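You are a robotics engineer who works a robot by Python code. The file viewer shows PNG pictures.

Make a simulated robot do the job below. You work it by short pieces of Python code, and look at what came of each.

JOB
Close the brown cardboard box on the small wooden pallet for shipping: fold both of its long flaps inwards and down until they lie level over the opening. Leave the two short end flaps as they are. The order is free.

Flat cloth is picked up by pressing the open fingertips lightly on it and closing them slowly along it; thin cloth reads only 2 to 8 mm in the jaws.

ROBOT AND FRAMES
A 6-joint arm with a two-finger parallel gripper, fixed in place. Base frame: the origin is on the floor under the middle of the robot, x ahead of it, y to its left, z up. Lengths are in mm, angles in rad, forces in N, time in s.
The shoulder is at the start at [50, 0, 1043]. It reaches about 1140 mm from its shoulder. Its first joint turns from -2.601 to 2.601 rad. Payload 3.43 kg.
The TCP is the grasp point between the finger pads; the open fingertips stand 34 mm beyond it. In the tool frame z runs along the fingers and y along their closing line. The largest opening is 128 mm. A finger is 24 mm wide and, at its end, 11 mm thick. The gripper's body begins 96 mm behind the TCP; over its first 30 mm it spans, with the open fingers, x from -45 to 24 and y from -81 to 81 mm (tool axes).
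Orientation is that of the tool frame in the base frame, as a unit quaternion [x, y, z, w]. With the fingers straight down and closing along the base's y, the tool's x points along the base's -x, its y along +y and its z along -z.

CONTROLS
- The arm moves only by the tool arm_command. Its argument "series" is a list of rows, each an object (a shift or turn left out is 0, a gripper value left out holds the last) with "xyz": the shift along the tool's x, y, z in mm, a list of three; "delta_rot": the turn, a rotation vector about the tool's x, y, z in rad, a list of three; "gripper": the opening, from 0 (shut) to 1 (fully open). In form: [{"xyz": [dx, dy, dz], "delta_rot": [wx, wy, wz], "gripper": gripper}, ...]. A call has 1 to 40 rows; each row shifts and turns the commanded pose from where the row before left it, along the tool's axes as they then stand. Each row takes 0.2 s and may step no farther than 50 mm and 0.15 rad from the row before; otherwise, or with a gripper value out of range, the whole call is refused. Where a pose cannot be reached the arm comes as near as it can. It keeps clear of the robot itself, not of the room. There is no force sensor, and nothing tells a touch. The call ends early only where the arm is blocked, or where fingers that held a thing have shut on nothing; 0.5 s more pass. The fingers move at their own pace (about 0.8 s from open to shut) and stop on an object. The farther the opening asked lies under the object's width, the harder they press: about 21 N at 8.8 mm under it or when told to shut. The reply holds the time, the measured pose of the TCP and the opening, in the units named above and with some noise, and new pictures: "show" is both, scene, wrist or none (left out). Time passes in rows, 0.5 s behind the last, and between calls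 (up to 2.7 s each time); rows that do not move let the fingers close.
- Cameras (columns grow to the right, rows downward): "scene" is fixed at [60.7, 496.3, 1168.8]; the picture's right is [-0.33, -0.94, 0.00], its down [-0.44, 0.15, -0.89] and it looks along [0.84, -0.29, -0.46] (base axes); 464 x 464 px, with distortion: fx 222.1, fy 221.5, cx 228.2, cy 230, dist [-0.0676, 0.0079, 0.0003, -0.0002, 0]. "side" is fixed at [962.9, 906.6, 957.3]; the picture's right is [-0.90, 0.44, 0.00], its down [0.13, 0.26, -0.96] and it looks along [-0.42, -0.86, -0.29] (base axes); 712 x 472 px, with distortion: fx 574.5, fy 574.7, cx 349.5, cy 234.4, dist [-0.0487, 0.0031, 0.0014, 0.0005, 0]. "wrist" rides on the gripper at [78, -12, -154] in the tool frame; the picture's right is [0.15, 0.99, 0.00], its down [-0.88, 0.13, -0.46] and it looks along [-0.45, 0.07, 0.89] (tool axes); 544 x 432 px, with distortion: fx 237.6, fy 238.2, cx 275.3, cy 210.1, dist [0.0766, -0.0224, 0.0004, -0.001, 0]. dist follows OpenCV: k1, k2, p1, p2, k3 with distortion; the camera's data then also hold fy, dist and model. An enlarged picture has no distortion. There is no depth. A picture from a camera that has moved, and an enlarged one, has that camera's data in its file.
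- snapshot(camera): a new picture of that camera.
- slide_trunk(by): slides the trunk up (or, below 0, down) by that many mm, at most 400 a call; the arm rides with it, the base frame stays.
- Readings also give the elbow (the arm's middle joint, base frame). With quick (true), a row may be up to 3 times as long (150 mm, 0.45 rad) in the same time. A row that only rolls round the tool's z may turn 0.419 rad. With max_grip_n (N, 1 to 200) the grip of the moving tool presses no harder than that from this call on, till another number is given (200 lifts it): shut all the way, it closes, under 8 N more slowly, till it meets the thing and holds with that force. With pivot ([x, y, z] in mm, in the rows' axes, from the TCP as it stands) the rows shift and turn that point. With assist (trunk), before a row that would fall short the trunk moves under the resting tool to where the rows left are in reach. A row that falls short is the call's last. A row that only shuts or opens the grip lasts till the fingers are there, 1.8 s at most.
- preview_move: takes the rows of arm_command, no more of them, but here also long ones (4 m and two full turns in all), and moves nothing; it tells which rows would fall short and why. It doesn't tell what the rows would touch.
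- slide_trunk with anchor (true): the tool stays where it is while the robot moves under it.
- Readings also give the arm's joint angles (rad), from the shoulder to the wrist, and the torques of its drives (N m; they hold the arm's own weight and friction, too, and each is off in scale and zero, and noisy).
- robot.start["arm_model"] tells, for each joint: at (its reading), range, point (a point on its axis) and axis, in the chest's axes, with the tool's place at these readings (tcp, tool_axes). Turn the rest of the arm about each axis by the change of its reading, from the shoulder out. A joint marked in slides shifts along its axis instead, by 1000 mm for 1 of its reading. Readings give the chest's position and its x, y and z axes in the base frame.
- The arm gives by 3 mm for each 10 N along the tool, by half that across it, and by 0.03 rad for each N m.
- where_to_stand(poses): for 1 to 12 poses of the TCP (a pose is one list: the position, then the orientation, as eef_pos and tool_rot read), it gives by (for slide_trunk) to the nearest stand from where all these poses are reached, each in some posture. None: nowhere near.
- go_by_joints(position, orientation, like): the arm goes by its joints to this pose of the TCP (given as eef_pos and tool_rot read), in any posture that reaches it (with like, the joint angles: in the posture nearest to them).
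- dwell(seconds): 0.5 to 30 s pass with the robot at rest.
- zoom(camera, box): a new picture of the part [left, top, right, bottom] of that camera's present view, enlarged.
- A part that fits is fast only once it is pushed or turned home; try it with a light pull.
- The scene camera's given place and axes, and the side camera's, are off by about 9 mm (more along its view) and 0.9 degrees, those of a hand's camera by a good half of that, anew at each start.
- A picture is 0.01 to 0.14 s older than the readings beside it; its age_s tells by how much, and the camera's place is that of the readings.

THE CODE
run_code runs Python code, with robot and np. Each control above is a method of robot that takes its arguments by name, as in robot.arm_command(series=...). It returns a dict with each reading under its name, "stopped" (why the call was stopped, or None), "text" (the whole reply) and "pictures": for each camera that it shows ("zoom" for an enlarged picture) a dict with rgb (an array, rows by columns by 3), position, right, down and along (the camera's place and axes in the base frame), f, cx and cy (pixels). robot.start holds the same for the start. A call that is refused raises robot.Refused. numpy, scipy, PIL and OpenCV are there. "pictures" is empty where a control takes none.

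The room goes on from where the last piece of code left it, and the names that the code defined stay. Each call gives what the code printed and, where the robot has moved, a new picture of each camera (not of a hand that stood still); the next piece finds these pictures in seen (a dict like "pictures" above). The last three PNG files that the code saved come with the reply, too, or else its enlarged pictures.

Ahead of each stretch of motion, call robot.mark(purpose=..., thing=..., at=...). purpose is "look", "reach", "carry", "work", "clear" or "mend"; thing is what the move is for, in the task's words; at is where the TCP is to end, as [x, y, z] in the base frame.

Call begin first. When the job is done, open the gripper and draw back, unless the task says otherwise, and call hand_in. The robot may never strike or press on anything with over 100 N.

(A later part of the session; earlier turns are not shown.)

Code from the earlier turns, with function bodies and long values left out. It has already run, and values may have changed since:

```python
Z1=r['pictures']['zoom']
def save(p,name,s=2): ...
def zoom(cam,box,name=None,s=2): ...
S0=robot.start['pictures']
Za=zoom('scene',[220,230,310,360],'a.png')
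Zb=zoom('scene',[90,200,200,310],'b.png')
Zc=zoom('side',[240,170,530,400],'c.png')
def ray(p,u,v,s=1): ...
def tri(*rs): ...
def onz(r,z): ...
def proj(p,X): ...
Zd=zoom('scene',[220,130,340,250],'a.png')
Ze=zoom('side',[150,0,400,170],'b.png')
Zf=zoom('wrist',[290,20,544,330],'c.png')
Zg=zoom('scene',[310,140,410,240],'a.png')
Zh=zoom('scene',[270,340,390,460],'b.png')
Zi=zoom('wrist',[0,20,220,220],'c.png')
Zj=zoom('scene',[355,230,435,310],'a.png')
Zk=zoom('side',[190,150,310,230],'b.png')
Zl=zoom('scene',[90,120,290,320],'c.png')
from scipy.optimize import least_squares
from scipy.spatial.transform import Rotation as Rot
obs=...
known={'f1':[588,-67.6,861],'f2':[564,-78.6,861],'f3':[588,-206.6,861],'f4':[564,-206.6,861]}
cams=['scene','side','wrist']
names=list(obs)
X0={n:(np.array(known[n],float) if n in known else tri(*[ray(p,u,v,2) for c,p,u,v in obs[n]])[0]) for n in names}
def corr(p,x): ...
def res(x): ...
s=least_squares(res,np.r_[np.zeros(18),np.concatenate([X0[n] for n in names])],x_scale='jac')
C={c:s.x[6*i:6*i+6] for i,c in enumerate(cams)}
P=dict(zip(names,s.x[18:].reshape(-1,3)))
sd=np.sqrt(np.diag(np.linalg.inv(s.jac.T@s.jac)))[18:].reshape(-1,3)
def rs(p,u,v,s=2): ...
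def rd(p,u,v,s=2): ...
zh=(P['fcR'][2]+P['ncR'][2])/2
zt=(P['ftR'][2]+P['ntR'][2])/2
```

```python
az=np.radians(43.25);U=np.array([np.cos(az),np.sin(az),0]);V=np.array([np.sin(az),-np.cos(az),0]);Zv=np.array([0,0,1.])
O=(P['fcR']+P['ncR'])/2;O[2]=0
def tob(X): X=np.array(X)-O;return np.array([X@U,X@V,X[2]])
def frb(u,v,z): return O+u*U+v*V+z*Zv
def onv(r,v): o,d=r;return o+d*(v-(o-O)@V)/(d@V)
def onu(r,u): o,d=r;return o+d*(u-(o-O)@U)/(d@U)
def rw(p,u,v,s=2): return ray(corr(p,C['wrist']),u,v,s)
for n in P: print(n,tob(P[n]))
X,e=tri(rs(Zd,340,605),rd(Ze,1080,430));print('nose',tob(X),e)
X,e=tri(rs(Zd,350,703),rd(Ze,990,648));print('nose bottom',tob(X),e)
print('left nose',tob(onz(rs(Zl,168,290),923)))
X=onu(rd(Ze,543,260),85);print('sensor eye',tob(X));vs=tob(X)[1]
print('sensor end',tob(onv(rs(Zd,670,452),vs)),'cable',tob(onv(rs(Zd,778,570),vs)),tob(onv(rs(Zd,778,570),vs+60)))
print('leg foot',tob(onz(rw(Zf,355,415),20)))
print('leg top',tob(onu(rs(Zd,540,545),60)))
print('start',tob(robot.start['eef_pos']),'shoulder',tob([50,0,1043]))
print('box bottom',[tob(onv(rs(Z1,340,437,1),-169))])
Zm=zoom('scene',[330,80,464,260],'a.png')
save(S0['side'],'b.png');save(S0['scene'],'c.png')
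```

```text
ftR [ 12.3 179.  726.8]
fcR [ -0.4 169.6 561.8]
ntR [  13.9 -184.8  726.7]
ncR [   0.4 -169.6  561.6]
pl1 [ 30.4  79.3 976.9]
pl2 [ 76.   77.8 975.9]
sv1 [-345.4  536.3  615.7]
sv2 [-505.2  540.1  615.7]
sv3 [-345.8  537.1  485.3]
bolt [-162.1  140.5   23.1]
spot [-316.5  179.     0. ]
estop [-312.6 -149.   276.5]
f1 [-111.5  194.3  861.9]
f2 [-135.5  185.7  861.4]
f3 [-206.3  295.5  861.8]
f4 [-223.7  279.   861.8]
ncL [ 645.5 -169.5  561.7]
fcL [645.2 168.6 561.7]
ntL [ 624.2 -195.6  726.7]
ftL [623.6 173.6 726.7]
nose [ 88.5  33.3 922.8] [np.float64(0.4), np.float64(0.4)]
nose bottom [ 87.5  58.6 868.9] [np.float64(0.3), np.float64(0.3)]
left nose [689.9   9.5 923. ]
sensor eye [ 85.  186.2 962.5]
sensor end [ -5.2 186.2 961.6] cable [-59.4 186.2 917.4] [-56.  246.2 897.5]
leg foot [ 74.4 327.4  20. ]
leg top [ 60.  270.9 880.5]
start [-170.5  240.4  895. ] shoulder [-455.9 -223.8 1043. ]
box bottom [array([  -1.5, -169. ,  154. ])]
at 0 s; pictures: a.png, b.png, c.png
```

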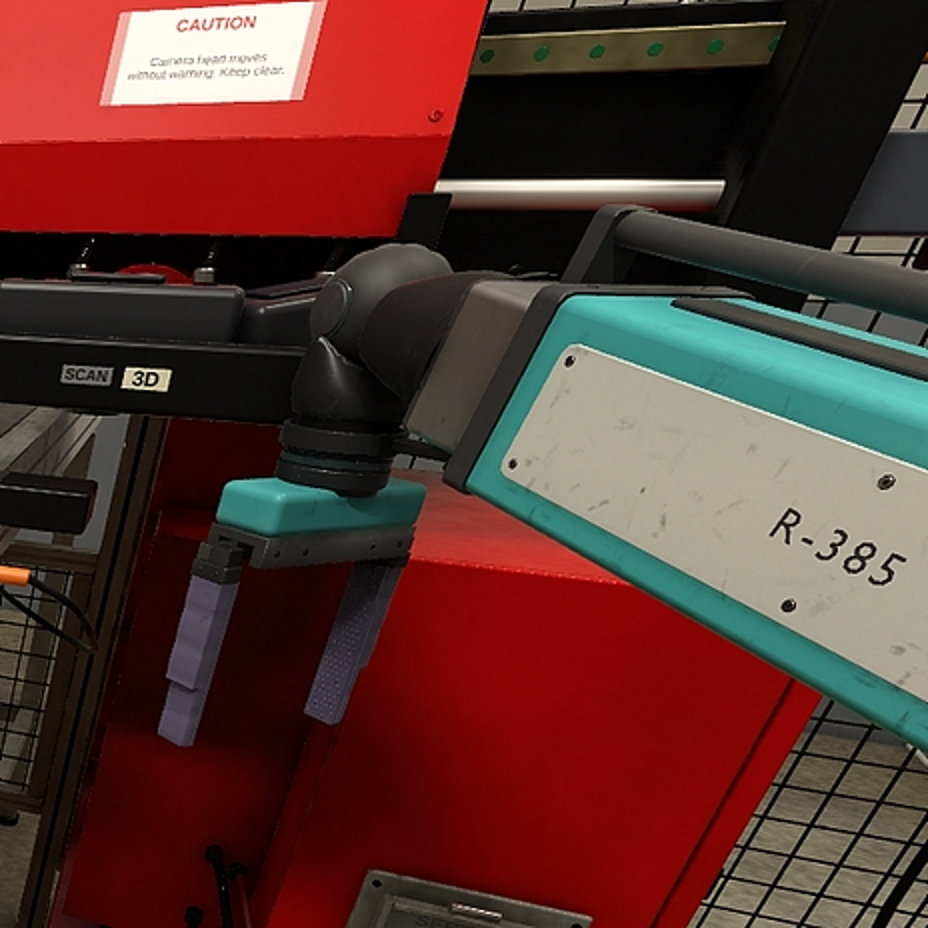

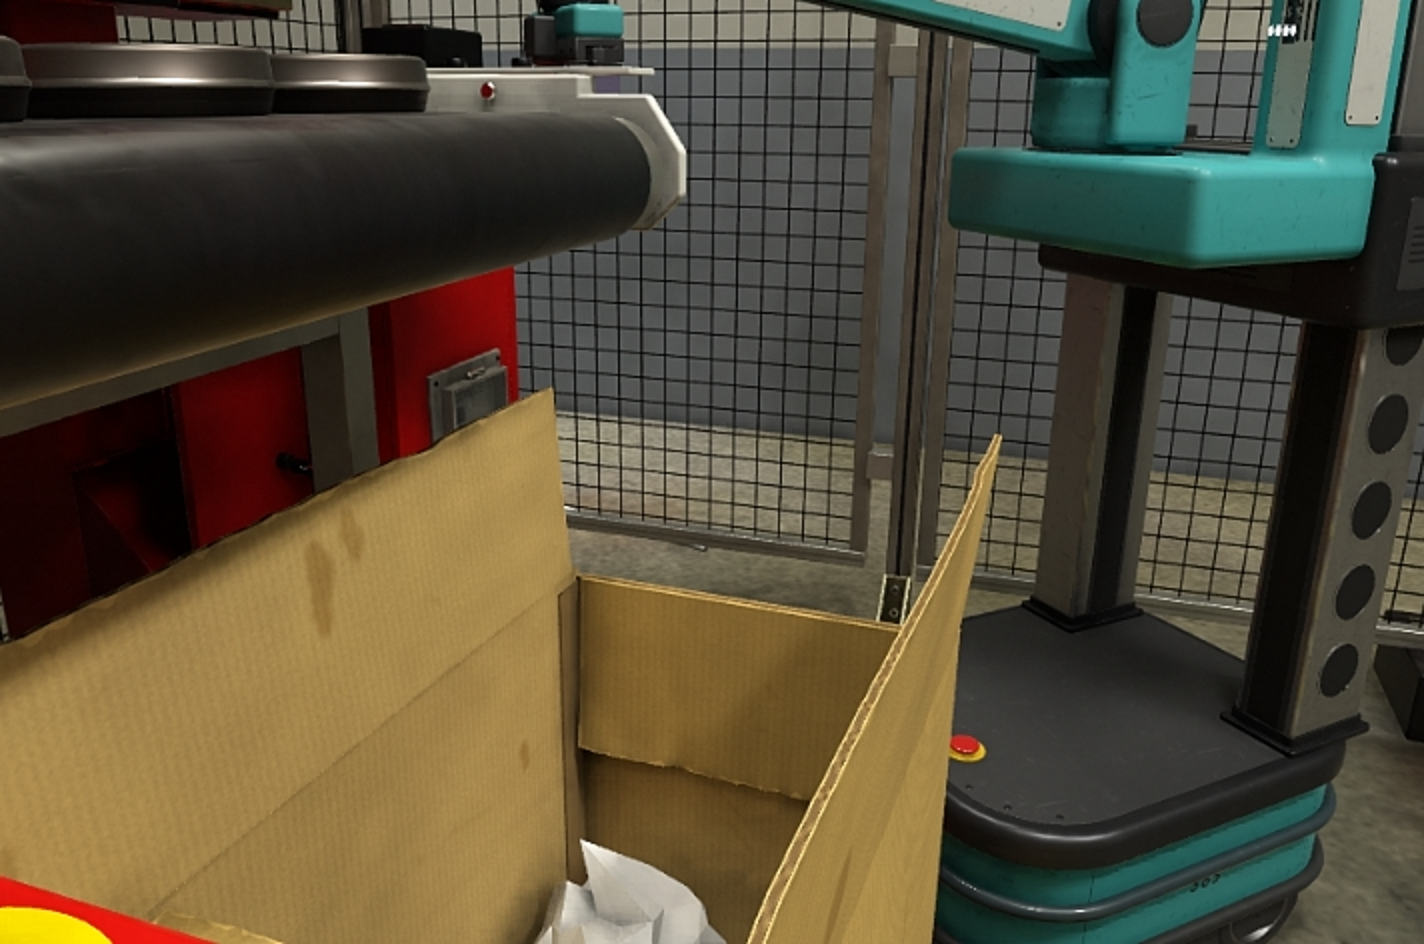

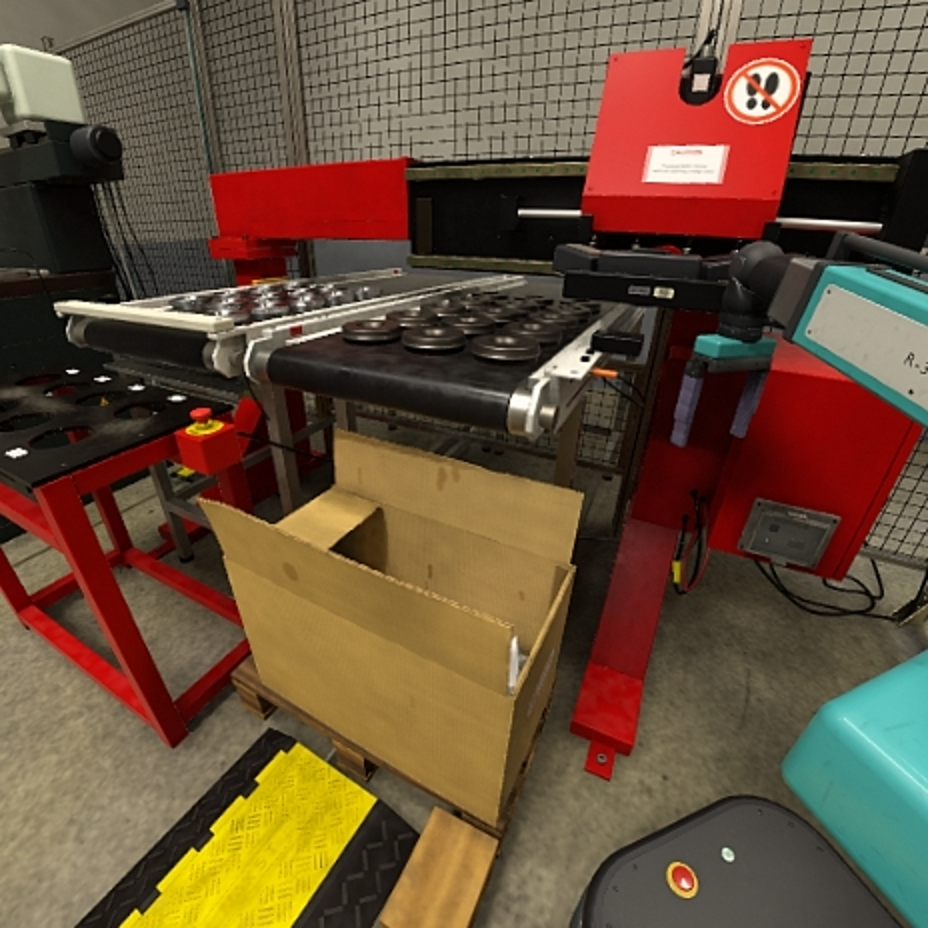

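```python
def Rtool(azd,pitchd):
    a=np.radians(azd);p=np.radians(pitchd)
    f=np.array([np.cos(a),np.sin(a),0]);y=np.array([-np.sin(a),np.cos(a),0])
    z=f*np.cos(p)-Zv*np.sin(p);return np.stack([np.cross(y,z),y,z],1)
AZ=43.25
cur=(np.array([576.2,-143.0,895.]),Rtool(0,90))
def pose_tip(u,v,z,pitch,azd=AZ):
    R=Rtool(azd,pitch);return (frb(u,v,z)-34*R[:,2],R)
def rows_for(poses,start,grip=None):
    rows=[];p0,R0=start
    for p,R in poses:
        d=R0.T@(p-p0);w=Rot.from_matrix(R0.T@R).as_rotvec()
        row={'xyz':[float(x) for x in d],'delta_rot':[float(x) for x in w]}
        if grip is not None: row['gripper']=grip
        rows.append(row);p0,R0=p,R
    return rows
def boxpts(x,y,z,st=10):
    g=np.meshgrid(*[np.linspace(a,b,max(2,int((b-a)/st)+1)) for a,b in(x,y,z)]);return np.stack([k.ravel() for k in g],1)
HAND=np.vstack([boxpts((-12,12),(-17,17),(-96,34),6),boxpts((-45,24),(-81,81),(-155,-96)),boxpts((-42,42),(-42,42),(-290,-155)),boxpts((24,105),(-55,35),(-190,-135))])
OB={'cable':((-62,60),(170,330),(895,970)),'sens':((-50,60),(170,260),(975,1020)),'plate':((28,90),(76,400),(970,980)),'conv':((55,700),(30,900),(865,980)),
'leg':((58,120),(290,360),(0,880)),'farflap':((10,635),(165,183),(562,730)),'nearflap':((10,635),(-197,-165),(562,730)),'box':((0,645),(-170,170),(150,562))}
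def clear(pose):
    p,R=pose;W=HAND@R.T+p
    w=p-246*R[:,2];sh=np.array([50,0,1043.]);d=(w-sh);L=np.linalg.norm(d);d/=L
    s_=np.cross(Zv,d);s_/=np.linalg.norm(s_);up=np.cross(d,s_)
    A=np.vstack([boxpts((100,450),(-60,60),(-90,60),20),boxpts((440,max(L-90,450)),(-45,45),(-70,40),15)])
    W=np.vstack([W,A@np.stack([d,s_,up])+sh])
    B=np.stack([(W-O)@U,(W-O)@V,W[:,2]],1);out={}
    for n,b in OB.items():
        b=np.array(b);out[n]=int(np.linalg.norm(np.maximum(0,np.maximum(b[:,0]-B,B-b[:,1])),axis=1).min())
    return int(L),out
def bez(Ps,t):
    Ps=[np.array(p,float) for p in Ps]
    while len(Ps)>1: Ps=[(1-t)*a+t*b for a,b in zip(Ps,Ps[1:])]
    return Ps[0]
def sample(fn,step=35,rstep=0.11,ramp=2):
    ts=np.linspace(0,1,400);ps=[fn(t) for t in ts]
    c=np.r_[0,np.cumsum([max(np.linalg.norm(b[0]-a[0])/step,Rot.from_matrix(a[1].T@b[1]).magnitude()/rstep) for a,b in zip(ps,ps[1:])])]
    n=max(int(np.ceil(c[-1]+ramp)),2);w=np.array([min(1,(i+1)/(ramp+1),(n-i)/(ramp+1)) for i in range(n)])
    return [fn(t) for t in np.interp(np.cumsum(w)/w.sum()*c[-1],c,ts)]
w0=tob(cur[0]+[0,0,246]);pe=pose_tip(105,215,690,32);w1=tob(pe[0]-246*pe[1][:,2]);print(w0,w1)
def f1(t):
    w=bez([w0,[-172,232,1000],[-190,218,850],w1],t)
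    R=Rtool(bez([0,35,AZ,AZ],t),bez([90,85,45,32],t));return frb(*w)+246*R[:,2],R
A1=sample(f1)
for p in A1: print(tob(p[0]+34*p[1][:,2]),clear(p))
HV,HZ=167,562
def f2(t):
    a0=np.arctan2(215-HV,690-HZ);a=a0+(np.radians(-82)-a0)*t;r=np.hypot(215-HV,690-HZ)*(1-t)+128*t
    return pose_tip(105,HV+r*np.sin(a),HZ+r*np.cos(a),32+20*t*t)
A2=sample(f2,step=20)
print()
for p in A2: print(tob(p[0]+34*p[1][:,2]),clear(p))
print(len(A1),len(A2))
print(robot.preview_move(series=rows_for(A1+A2,cur,0))['text'])
```

```text
[-170.6  240.9 1141. ] [-132.5  215.   838.4]
[-169.5  241.4  852.8] (552, {'cable': 24, 'sens': 32, 'plate': 110, 'conv': 137, 'leg': 192, 'farflap': 208, 'nearflap': 406, 'box': 333})
[-166.2  242.9  835.9] (548, {'cable': 21, 'sens': 33, 'plate': 111, 'conv': 138, 'leg': 187, 'farflap': 196, 'nearflap': 401, 'box': 317})
[-158.   245.8  809.7] (543, {'cable': 21, 'sens': 35, 'plate': 112, 'conv': 138, 'leg': 180, 'farflap': 177, 'nearflap': 393, 'box': 292})
[-145.8  248.6  783.1] (539, {'cable': 20, 'sens': 37, 'plate': 114, 'conv': 137, 'leg': 174, 'farflap': 158, 'nearflap': 384, 'box': 265})
[-129.5  250.4  757.4] (537, {'cable': 17, 'sens': 45, 'plate': 117, 'conv': 134, 'leg': 167, 'farflap': 137, 'nearflap': 375, 'box': 237})
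[-109.8  250.7  733.6] (536, {'cable': 17, 'sens': 60, 'plate': 123, 'conv': 129, 'leg': 159, 'farflap': 117, 'nearflap': 365, 'box': 209})
[-87.4 249.1 712.8] (537, {'cable': 20, 'sens': 67, 'plate': 130, 'conv': 123, 'leg': 139, 'farflap': 97, 'nearflap': 356, 'box': 182})
[-63.2 245.8 695.7] (539, {'cable': 24, 'sens': 74, 'plate': 139, 'conv': 119, 'leg': 116, 'farflap': 76, 'nearflap': 347, 'box': 157})
[-37.8 241.  682.7] (542, {'cable': 32, 'sens': 84, 'plate': 147, 'conv': 116, 'leg': 92, 'farflap': 55, 'nearflap': 338, 'box': 134})
[-11.7 235.3 674. ] (547, {'cable': 39, 'sens': 94, 'plate': 154, 'conv': 113, 'leg': 71, 'farflap': 37, 'nearflap': 329, 'box': 117})
[ 15.  229.2 670. ] (553, {'cable': 43, 'sens': 104, 'plate': 160, 'conv': 109, 'leg': 55, 'farflap': 28, 'nearflap': 319, 'box': 108})
[ 42.4 223.1 670.7] (561, {'cable': 47, 'sens': 113, 'plate': 162, 'conv': 103, 'leg': 50, 'farflap': 22, 'nearflap': 311, 'box': 106})
[ 71.9 218.  677.1] (570, {'cable': 48, 'sens': 119, 'plate': 161, 'conv': 93, 'leg': 54, 'farflap': 17, 'nearflap': 304, 'box': 109})
[ 94.  215.6 685.1] (578, {'cable': 46, 'sens': 119, 'plate': 157, 'conv': 83, 'leg': 47, 'farflap': 15, 'nearflap': 297, 'box': 116})
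[105. 215. 690.] (582, {'cable': 43, 'sens': 117, 'plate': 153, 'conv': 77, 'leg': 39, 'farflap': 14, 'nearflap': 294, 'box': 121})

[105.  208.9 691.9] (577, {'cable': 41, 'sens': 115, 'plate': 151, 'conv': 75, 'leg': 39, 'farflap': 8, 'nearflap': 291, 'box': 121})
[105.  196.4 694.8] (566, {'cable': 38, 'sens': 112, 'plate': 148, 'conv': 72, 'leg': 41, 'farflap': 0, 'nearflap': 282, 'box': 123})
[105.  177.2 696.9] (551, {'cable': 35, 'sens': 109, 'plate': 145, 'conv': 69, 'leg': 49, 'farflap': 0, 'nearflap': 263, 'box': 124})
[105.  158.  696.3] (538, {'cable': 33, 'sens': 106, 'plate': 144, 'conv': 69, 'leg': 63, 'farflap': 0, 'nearflap': 244, 'box': 124})
[105.  138.9 693. ] (526, {'cable': 31, 'sens': 105, 'plate': 144, 'conv': 69, 'leg': 78, 'farflap': 9, 'nearflap': 225, 'box': 121})
[105.  120.5 686.8] (516, {'cable': 33, 'sens': 104, 'plate': 143, 'conv': 71, 'leg': 94, 'farflap': 27, 'nearflap': 206, 'box': 115})
[105. 103. 678.] (508, {'cable': 40, 'sens': 106, 'plate': 141, 'conv': 75, 'leg': 110, 'farflap': 22, 'nearflap': 188, 'box': 106})
[105.   86.9 666.7] (504, {'cable': 52, 'sens': 111, 'plate': 141, 'conv': 79, 'leg': 125, 'farflap': 16, 'nearflap': 171, 'box': 95})
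[105.   72.6 652.9] (502, {'cable': 64, 'sens': 116, 'plate': 143, 'conv': 84, 'leg': 138, 'farflap': 13, 'nearflap': 156, 'box': 81})
[105.   60.4 636.9] (503, {'cable': 75, 'sens': 122, 'plate': 148, 'conv': 88, 'leg': 149, 'farflap': 23, 'nearflap': 144, 'box': 66})
[105.   50.7 619.1] (508, {'cable': 83, 'sens': 129, 'plate': 148, 'conv': 94, 'leg': 158, 'farflap': 33, 'nearflap': 134, 'box': 48})
[105.   43.9 599.9] (516, {'cable': 88, 'sens': 136, 'plate': 145, 'conv': 95, 'leg': 165, 'farflap': 40, 'nearflap': 127, 'box': 30})
[105.   41.1 586.6] (524, {'cable': 92, 'sens': 141, 'plate': 142, 'conv': 95, 'leg': 167, 'farflap': 42, 'nearflap': 125, 'box': 17})
[105.   40.2 579.8] (528, {'cable': 94, 'sens': 144, 'plate': 140, 'conv': 94, 'leg': 168, 'farflap': 43, 'nearflap': 124, 'box': 10})
15 14
would fall short: row 21, 22, 23 (row 21: joint 3 at its end (1 is at the shoulder); short by 11.0 mm and 0.017 rad; another posture of the arm reaches the last pose; with assist the robot looks for a place from which the rows are in reach)
at 0 s; pictures: scene, wrist, side
```

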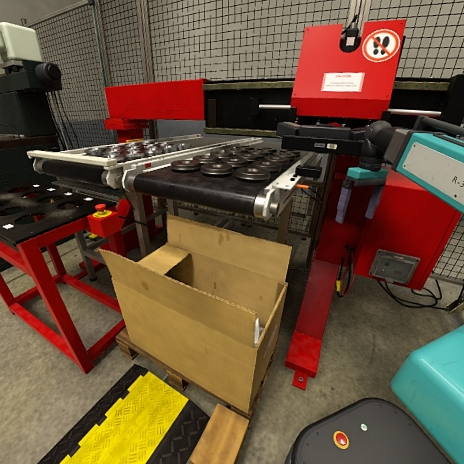

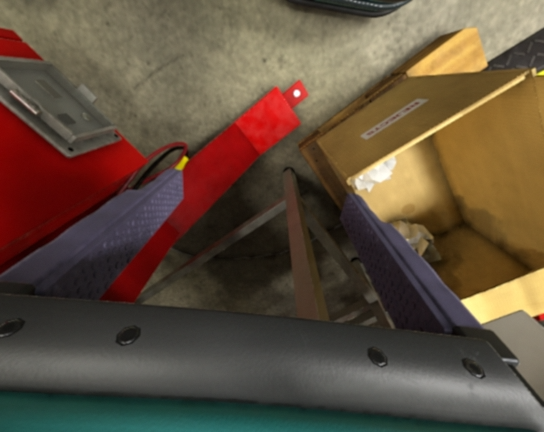

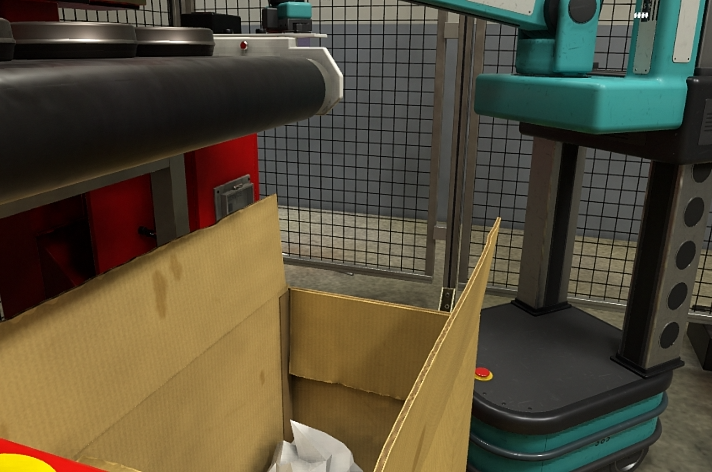

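```python
pe=pose_tip(110,212,688,31,AZ+2);w1=tob(pe[0]-246*pe[1][:,2])
def f1(t):
    w=bez([w0,[-190,240,1010],[-200,228,840],w1],t)
    R=Rtool(bez([0,38,AZ,AZ+2],t),bez([90,88,45,31],t));return frb(*w)+246*R[:,2],R
A1=sample(f1)
for p in A1: print(tob(p[0]+34*p[1][:,2]),clear(p))
def f2(t):
    a0=np.arctan2(212-HV,688-HZ);a=a0+(np.radians(-82)-a0)*t;r=np.hypot(212-HV,688-HZ)*(1-t)+124*t
    return pose_tip(110,HV+r*np.sin(a),HZ+r*np.cos(a),31+21*t*t,AZ+2+16*np.sin(t*np.pi/2))
A2=sample(f2,step=20)
print()
for p in A2: print(tob(p[0]+34*p[1][:,2]),clear(p))
print(robot.preview_move(series=rows_for(A1+A2,cur,0))['text'])
```

```text
[-171.1  241.3  854.1] (552, {'cable': 26, 'sens': 34, 'plate': 112, 'conv': 139, 'leg': 193, 'farflap': 210, 'nearflap': 406, 'box': 335})
[-171.   242.6  839.6] (548, {'cable': 25, 'sens': 37, 'plate': 115, 'conv': 142, 'leg': 191, 'farflap': 202, 'nearflap': 403, 'box': 323})
[-167.9  245.6  816.1] (544, {'cable': 29, 'sens': 42, 'plate': 119, 'conv': 146, 'leg': 187, 'farflap': 188, 'nearflap': 397, 'box': 302})
[-160.3  249.   791.1] (540, {'cable': 31, 'sens': 46, 'plate': 124, 'conv': 148, 'leg': 184, 'farflap': 173, 'nearflap': 390, 'box': 278})
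[-147.9  251.8  765.7] (537, {'cable': 30, 'sens': 52, 'plate': 128, 'conv': 147, 'leg': 179, 'farflap': 156, 'nearflap': 382, 'box': 253})
[-131.2  253.2  741.3] (536, {'cable': 30, 'sens': 64, 'plate': 133, 'conv': 144, 'leg': 173, 'farflap': 138, 'nearflap': 374, 'box': 226})
[-110.8  252.9  719. ] (536, {'cable': 32, 'sens': 76, 'plate': 140, 'conv': 140, 'leg': 161, 'farflap': 119, 'nearflap': 366, 'box': 199})
[-87.6 250.9 700. ] (538, {'cable': 34, 'sens': 82, 'plate': 147, 'conv': 135, 'leg': 138, 'farflap': 99, 'nearflap': 357, 'box': 173})
[-62.7 247.2 684.7] (542, {'cable': 39, 'sens': 90, 'plate': 155, 'conv': 131, 'leg': 114, 'farflap': 77, 'nearflap': 349, 'box': 149})
[-36.5 242.4 673.5] (547, {'cable': 46, 'sens': 99, 'plate': 161, 'conv': 127, 'leg': 90, 'farflap': 55, 'nearflap': 340, 'box': 126})
[ -9.6 236.7 666.6] (553, {'cable': 51, 'sens': 108, 'plate': 167, 'conv': 122, 'leg': 68, 'farflap': 38, 'nearflap': 331, 'box': 110})
[ 18.1 230.5 664.2] (560, {'cable': 54, 'sens': 117, 'plate': 170, 'conv': 116, 'leg': 52, 'farflap': 30, 'nearflap': 322, 'box': 103})
[ 46.8 224.1 666.7] (569, {'cable': 55, 'sens': 123, 'plate': 170, 'conv': 108, 'leg': 48, 'farflap': 24, 'nearflap': 314, 'box': 102})
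[ 78.  217.7 674.7] (579, {'cable': 53, 'sens': 125, 'plate': 165, 'conv': 94, 'leg': 54, 'farflap': 17, 'nearflap': 305, 'box': 107})
[ 99.6 213.8 683.2] (586, {'cable': 49, 'sens': 120, 'plate': 159, 'conv': 83, 'leg': 41, 'farflap': 13, 'nearflap': 297, 'box': 114})
[110. 212. 688.] (589, {'cable': 46, 'sens': 116, 'plate': 155, 'conv': 76, 'leg': 33, 'farflap': 11, 'nearflap': 293, 'box': 118})

[110.  205.3 689.9] (586, {'cable': 44, 'sens': 116, 'plate': 153, 'conv': 74, 'leg': 32, 'farflap': 5, 'nearflap': 292, 'box': 119})
[110.  191.7 692.6] (580, {'cable': 40, 'sens': 115, 'plate': 149, 'conv': 70, 'leg': 31, 'farflap': 0, 'nearflap': 286, 'box': 120})
[110. 171. 694.] (571, {'cable': 36, 'sens': 110, 'plate': 145, 'conv': 66, 'leg': 38, 'farflap': 0, 'nearflap': 270, 'box': 121})
[110.  150.3 692.1] (563, {'cable': 32, 'sens': 106, 'plate': 144, 'conv': 64, 'leg': 51, 'farflap': 0, 'nearflap': 254, 'box': 120})
[110.  130.2 687. ] (557, {'cable': 30, 'sens': 102, 'plate': 142, 'conv': 63, 'leg': 66, 'farflap': 2, 'nearflap': 237, 'box': 115})
[110.  111.2 678.8] (552, {'cable': 28, 'sens': 99, 'plate': 141, 'conv': 64, 'leg': 82, 'farflap': 8, 'nearflap': 221, 'box': 106})
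[110.   93.7 667.6] (549, {'cable': 26, 'sens': 96, 'plate': 140, 'conv': 65, 'leg': 97, 'farflap': 0, 'nearflap': 204, 'box': 96})
[110.   78.3 653.8] (549, {'cable': 24, 'sens': 95, 'plate': 139, 'conv': 67, 'leg': 109, 'farflap': 0, 'nearflap': 188, 'box': 82})
[110.   65.3 637.6] (550, {'cable': 22, 'sens': 95, 'plate': 137, 'conv': 73, 'leg': 119, 'farflap': 0, 'nearflap': 173, 'box': 66})
[110.   55.1 619.5] (554, {'cable': 24, 'sens': 100, 'plate': 133, 'conv': 80, 'leg': 127, 'farflap': 0, 'nearflap': 161, 'box': 49})
[110.   48.  599.9] (560, {'cable': 36, 'sens': 108, 'plate': 129, 'conv': 79, 'leg': 133, 'farflap': 0, 'nearflap': 152, 'box': 29})
[110.   45.1 586.2] (565, {'cable': 44, 'sens': 115, 'plate': 127, 'conv': 77, 'leg': 135, 'farflap': 2, 'nearflap': 147, 'box': 16})
[110.   44.2 579.3] (569, {'cable': 48, 'sens': 119, 'plate': 126, 'conv': 75, 'leg': 136, 'farflap': 4, 'nearflap': 145, 'box': 9})
every row is in reach
at 0 s; pictures: scene, wrist, side
```

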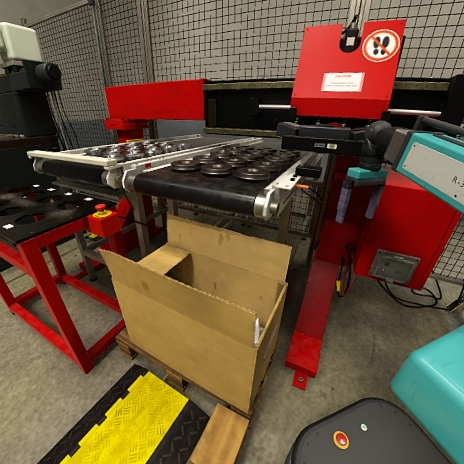

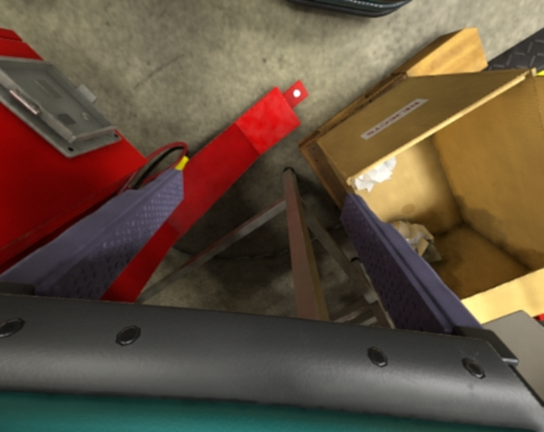

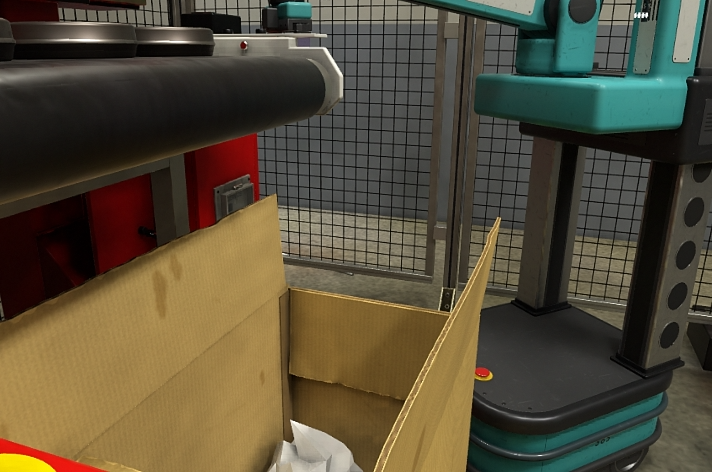

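```python
def run(poses,grip=None,**kw):
    global cur,last
    r=robot.arm_command(series=rows_for(poses,cur,grip),**kw);last=r
    cur=poses[-1]
    Rm=Rot.from_quat(r['tool_rot']).as_matrix()
    print(r['text']);print('stopped',r['stopped'],'err',np.array(r['eef_pos'])-cur[0],np.degrees(Rot.from_matrix(cur[1].T@Rm).as_rotvec()),'tip',tob(np.array(r['eef_pos'])+34*Rm[:,2]))
    return r
robot.mark(purpose='reach',thing='far long flap of the cardboard box',at=[float(x) for x in A1[-1][0]])
r=run(A1,0)
```

```text
t: 3.7
eef_pos: [740.0, 50.5, 705.2]
tool_rot: [-0.336, 0.803, 0.188, 0.455]
gripper_width: 0.0
joint angles: [0.182, 1.204, 0.0, 0.07, 1.159, -0.878, -1.618]
joint torques: [1.21, 16.25, 0.04, -9.38, 1.04, 0.08, -0.14]
elbow: [501.2, -81.8, 866.8]
joints allow a turn about the tool's z of: [4.538, -1.396]
trunk travel left (down, up): [-518.0, 192.0]
chest position: [-0.5, 1.7, 1043.7]
chest axes: [[1.0, 0.0002, 0.0001], [-0.0002, 1.0, 0.0001], [-0.0001, -0.0001, 1.0]]
stopped None err [-0.3  0.9 -0.3] [ 0.1  0.  -0.2] tip [110.4 211.2 687.7]
at 4 s; pictures: scene, wrist, side
```

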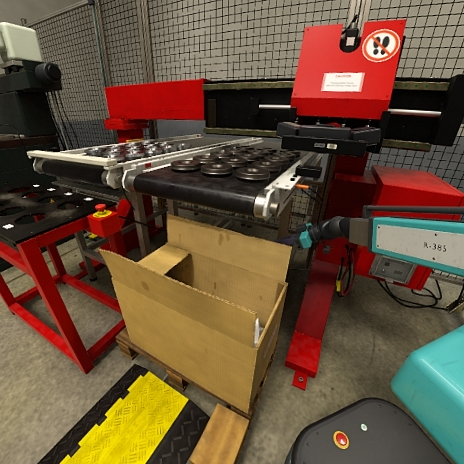

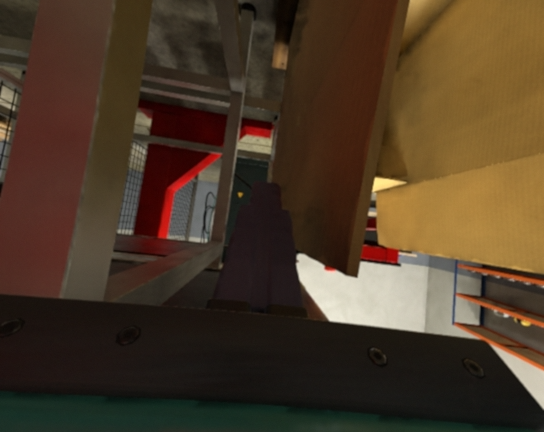

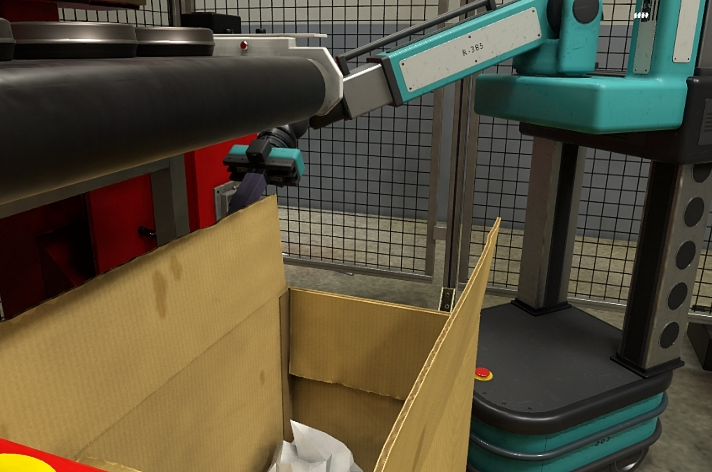

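```python
W1=seen['wrist']
A2a=sample(lambda t:f2(0.68*t),step=20,ramp=1)
robot.mark(purpose='work',thing='far long flap of the cardboard box',at=[float(x) for x in f2(1)[0]])
r=run(A2a)
Zn=zoom('scene',[80,190,310,420],'a.png')
Zo=zoom('side',[240,170,530,400],'b.png')
```

```text
t: 5.9
eef_pos: [650.4, 151.7, 666.8]
tool_rot: [-0.449, 0.79, 0.205, 0.363]
gripper_width: 0.0
joint angles: [0.017, 1.166, 0.0, 0.03, 0.97, -0.923, -1.574]
joint torques: [0.63, 15.03, 0.09, -10.03, 0.7, 0.06, -0.09]
elbow: [461.7, -6.6, 867.0]
joints allow a turn about the tool's z of: [4.538, -1.396]
trunk travel left (down, up): [-518.0, 192.0]
chest position: [-0.6, 1.8, 1043.7]
chest axes: [[1.0, 0.0002, 0.0002], [-0.0002, 1.0, -0.0001], [-0.0002, 0.0001, 1.0]]
stopped None err [-0.2  0.4  0. ] [ 0.2  0.  -0. ] tip [110.2  70.  644.6]
at 6 s; pictures: scene, wrist, side, a.png, b.png
```

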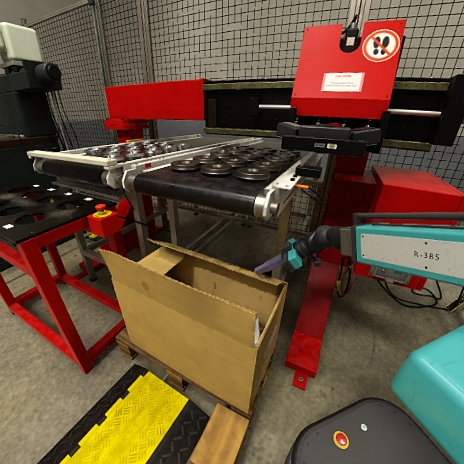

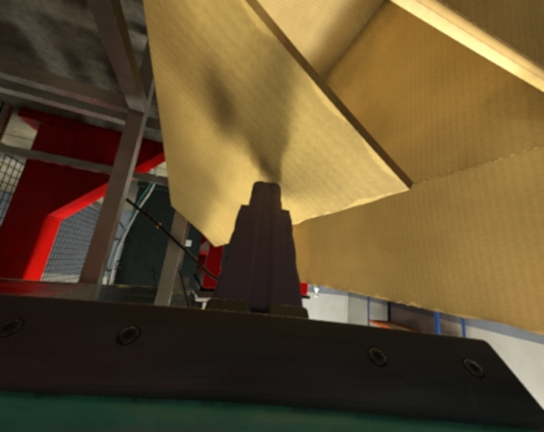

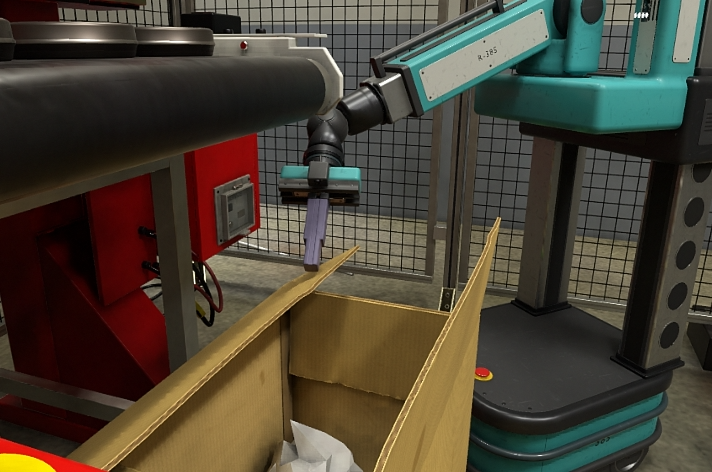

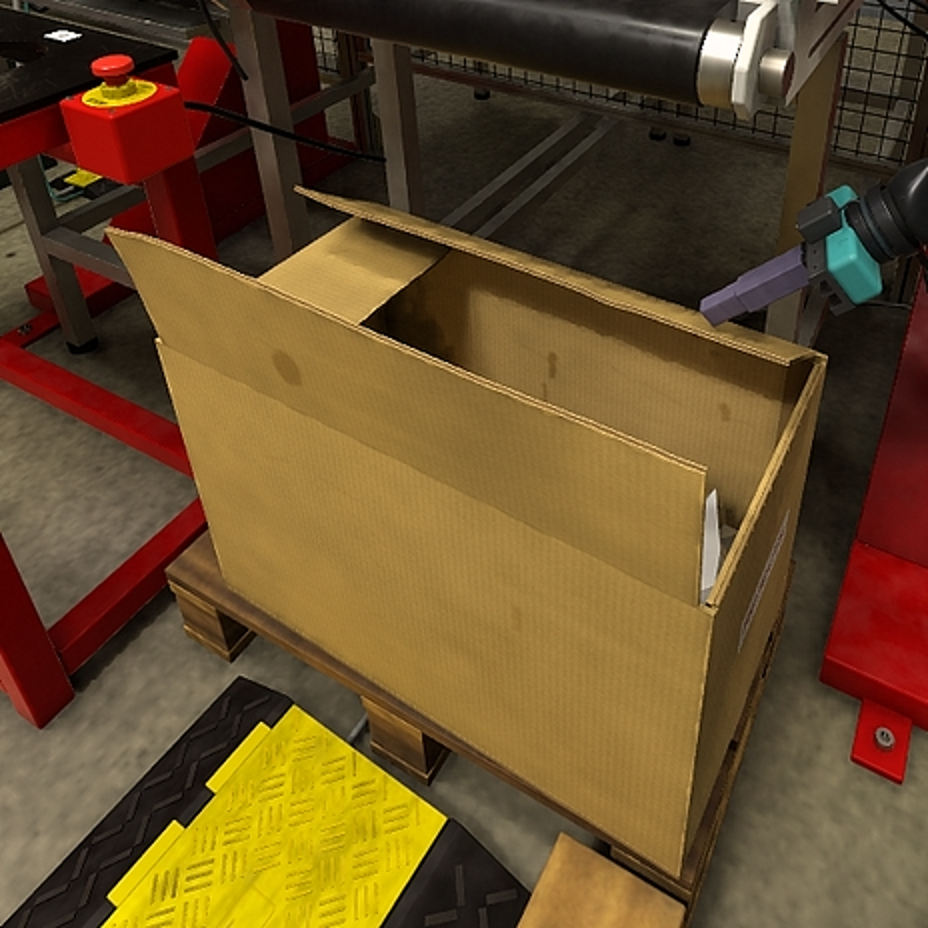

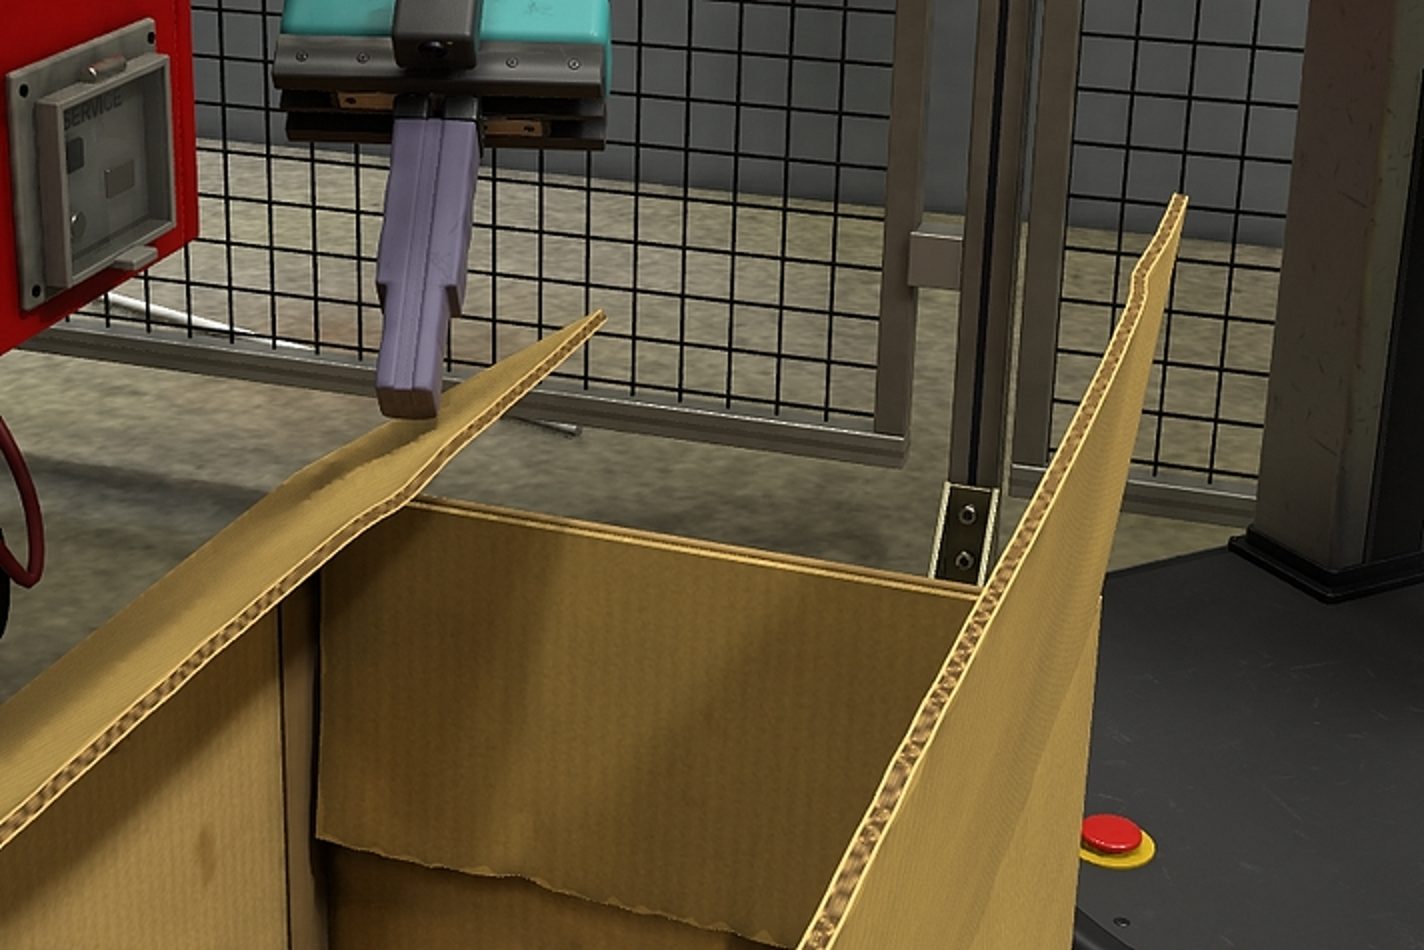

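```python
X,e=tri(rs(Zn,790,362),rd(Zo,604,314),rw(seen['wrist'],411,187,1));print(tob(X),e)
X,e=tri(rs(Zn,790,362),rd(Zo,604,314));print(tob(X),e)
print('L tip',tob(onu(rs(Zn,295,189),632)))
print('tip',tob(tri(rs(Zn,706,314),rd(Zo,407,403))[0]))
print('hinge R',tob(tri(rs(Za,597,364),rd(Zc,302,468))[0]))
print('short flap corner',tob(onv(rs(Zb,850,433),160)),tob(onv(rs(Zb,655,372),160)))
print('end rim',tob(onu(rd(Zc,600,527),3)))
```

```text
[ 12.6  31.4 653.7] [np.float64(0.3), np.float64(0.4), np.float64(0.3)]
[ 12.4  31.5 653.6] [np.float64(0.3), np.float64(0.3)]
L tip [632.   34.4 654.2]
tip [109.3  71.8 644. ]
hinge R [ 10.7 166.6 564.4]
short flap corner [484.6 160.  559.1] [640.1 160.  554.9]
end rim [  3.   35.  557.2]
at 6 s; pictures: none, as the robot has not moved
```

```python
print(tob(f2(1.03)[0]+34*f2(1.03)[1][:,2]))
A2b=sample(lambda t:f2(0.68+0.35*t),step=16,ramp=1)
robot.mark(purpose='work',thing='far long flap of the cardboard box',at=[float(x) for x in A2b[-1][0]])
r=run(A2b)
Zn=zoom('scene',[80,190,310,420],'a.png')
Zo=zoom('side',[240,170,530,400],'b.png')
```

```text
[110.   43.8 572.7]
t: 7.5
eef_pos: [636.1, 175.5, 599.0]
tool_rot: [-0.483, 0.816, 0.162, 0.272]
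gripper_width: 0.0
joint angles: [-0.089, 1.124, 0.0, 0.052, 0.712, -0.867, -1.381]
joint torques: [1.05, 15.11, 0.24, -11.85, 0.64, 0.18, -0.16]
elbow: [477.2, 38.9, 840.1]
joints allow a turn about the tool's z of: [4.363, -1.571]
trunk travel left (down, up): [-518.0, 192.0]
chest position: [-0.5, 1.7, 1043.7]
chest axes: [[1.0, 0.0002, 0.0001], [-0.0002, 1.0, 0.0], [-0.0001, 0.0, 1.0]]
stopped None err [ 0.4  0.5 -0.9] [-0.1 -0.2  0. ] tip [110.7  43.5 571.8]
at 8 s; pictures: scene, wrist, side, a.png, b.png
```

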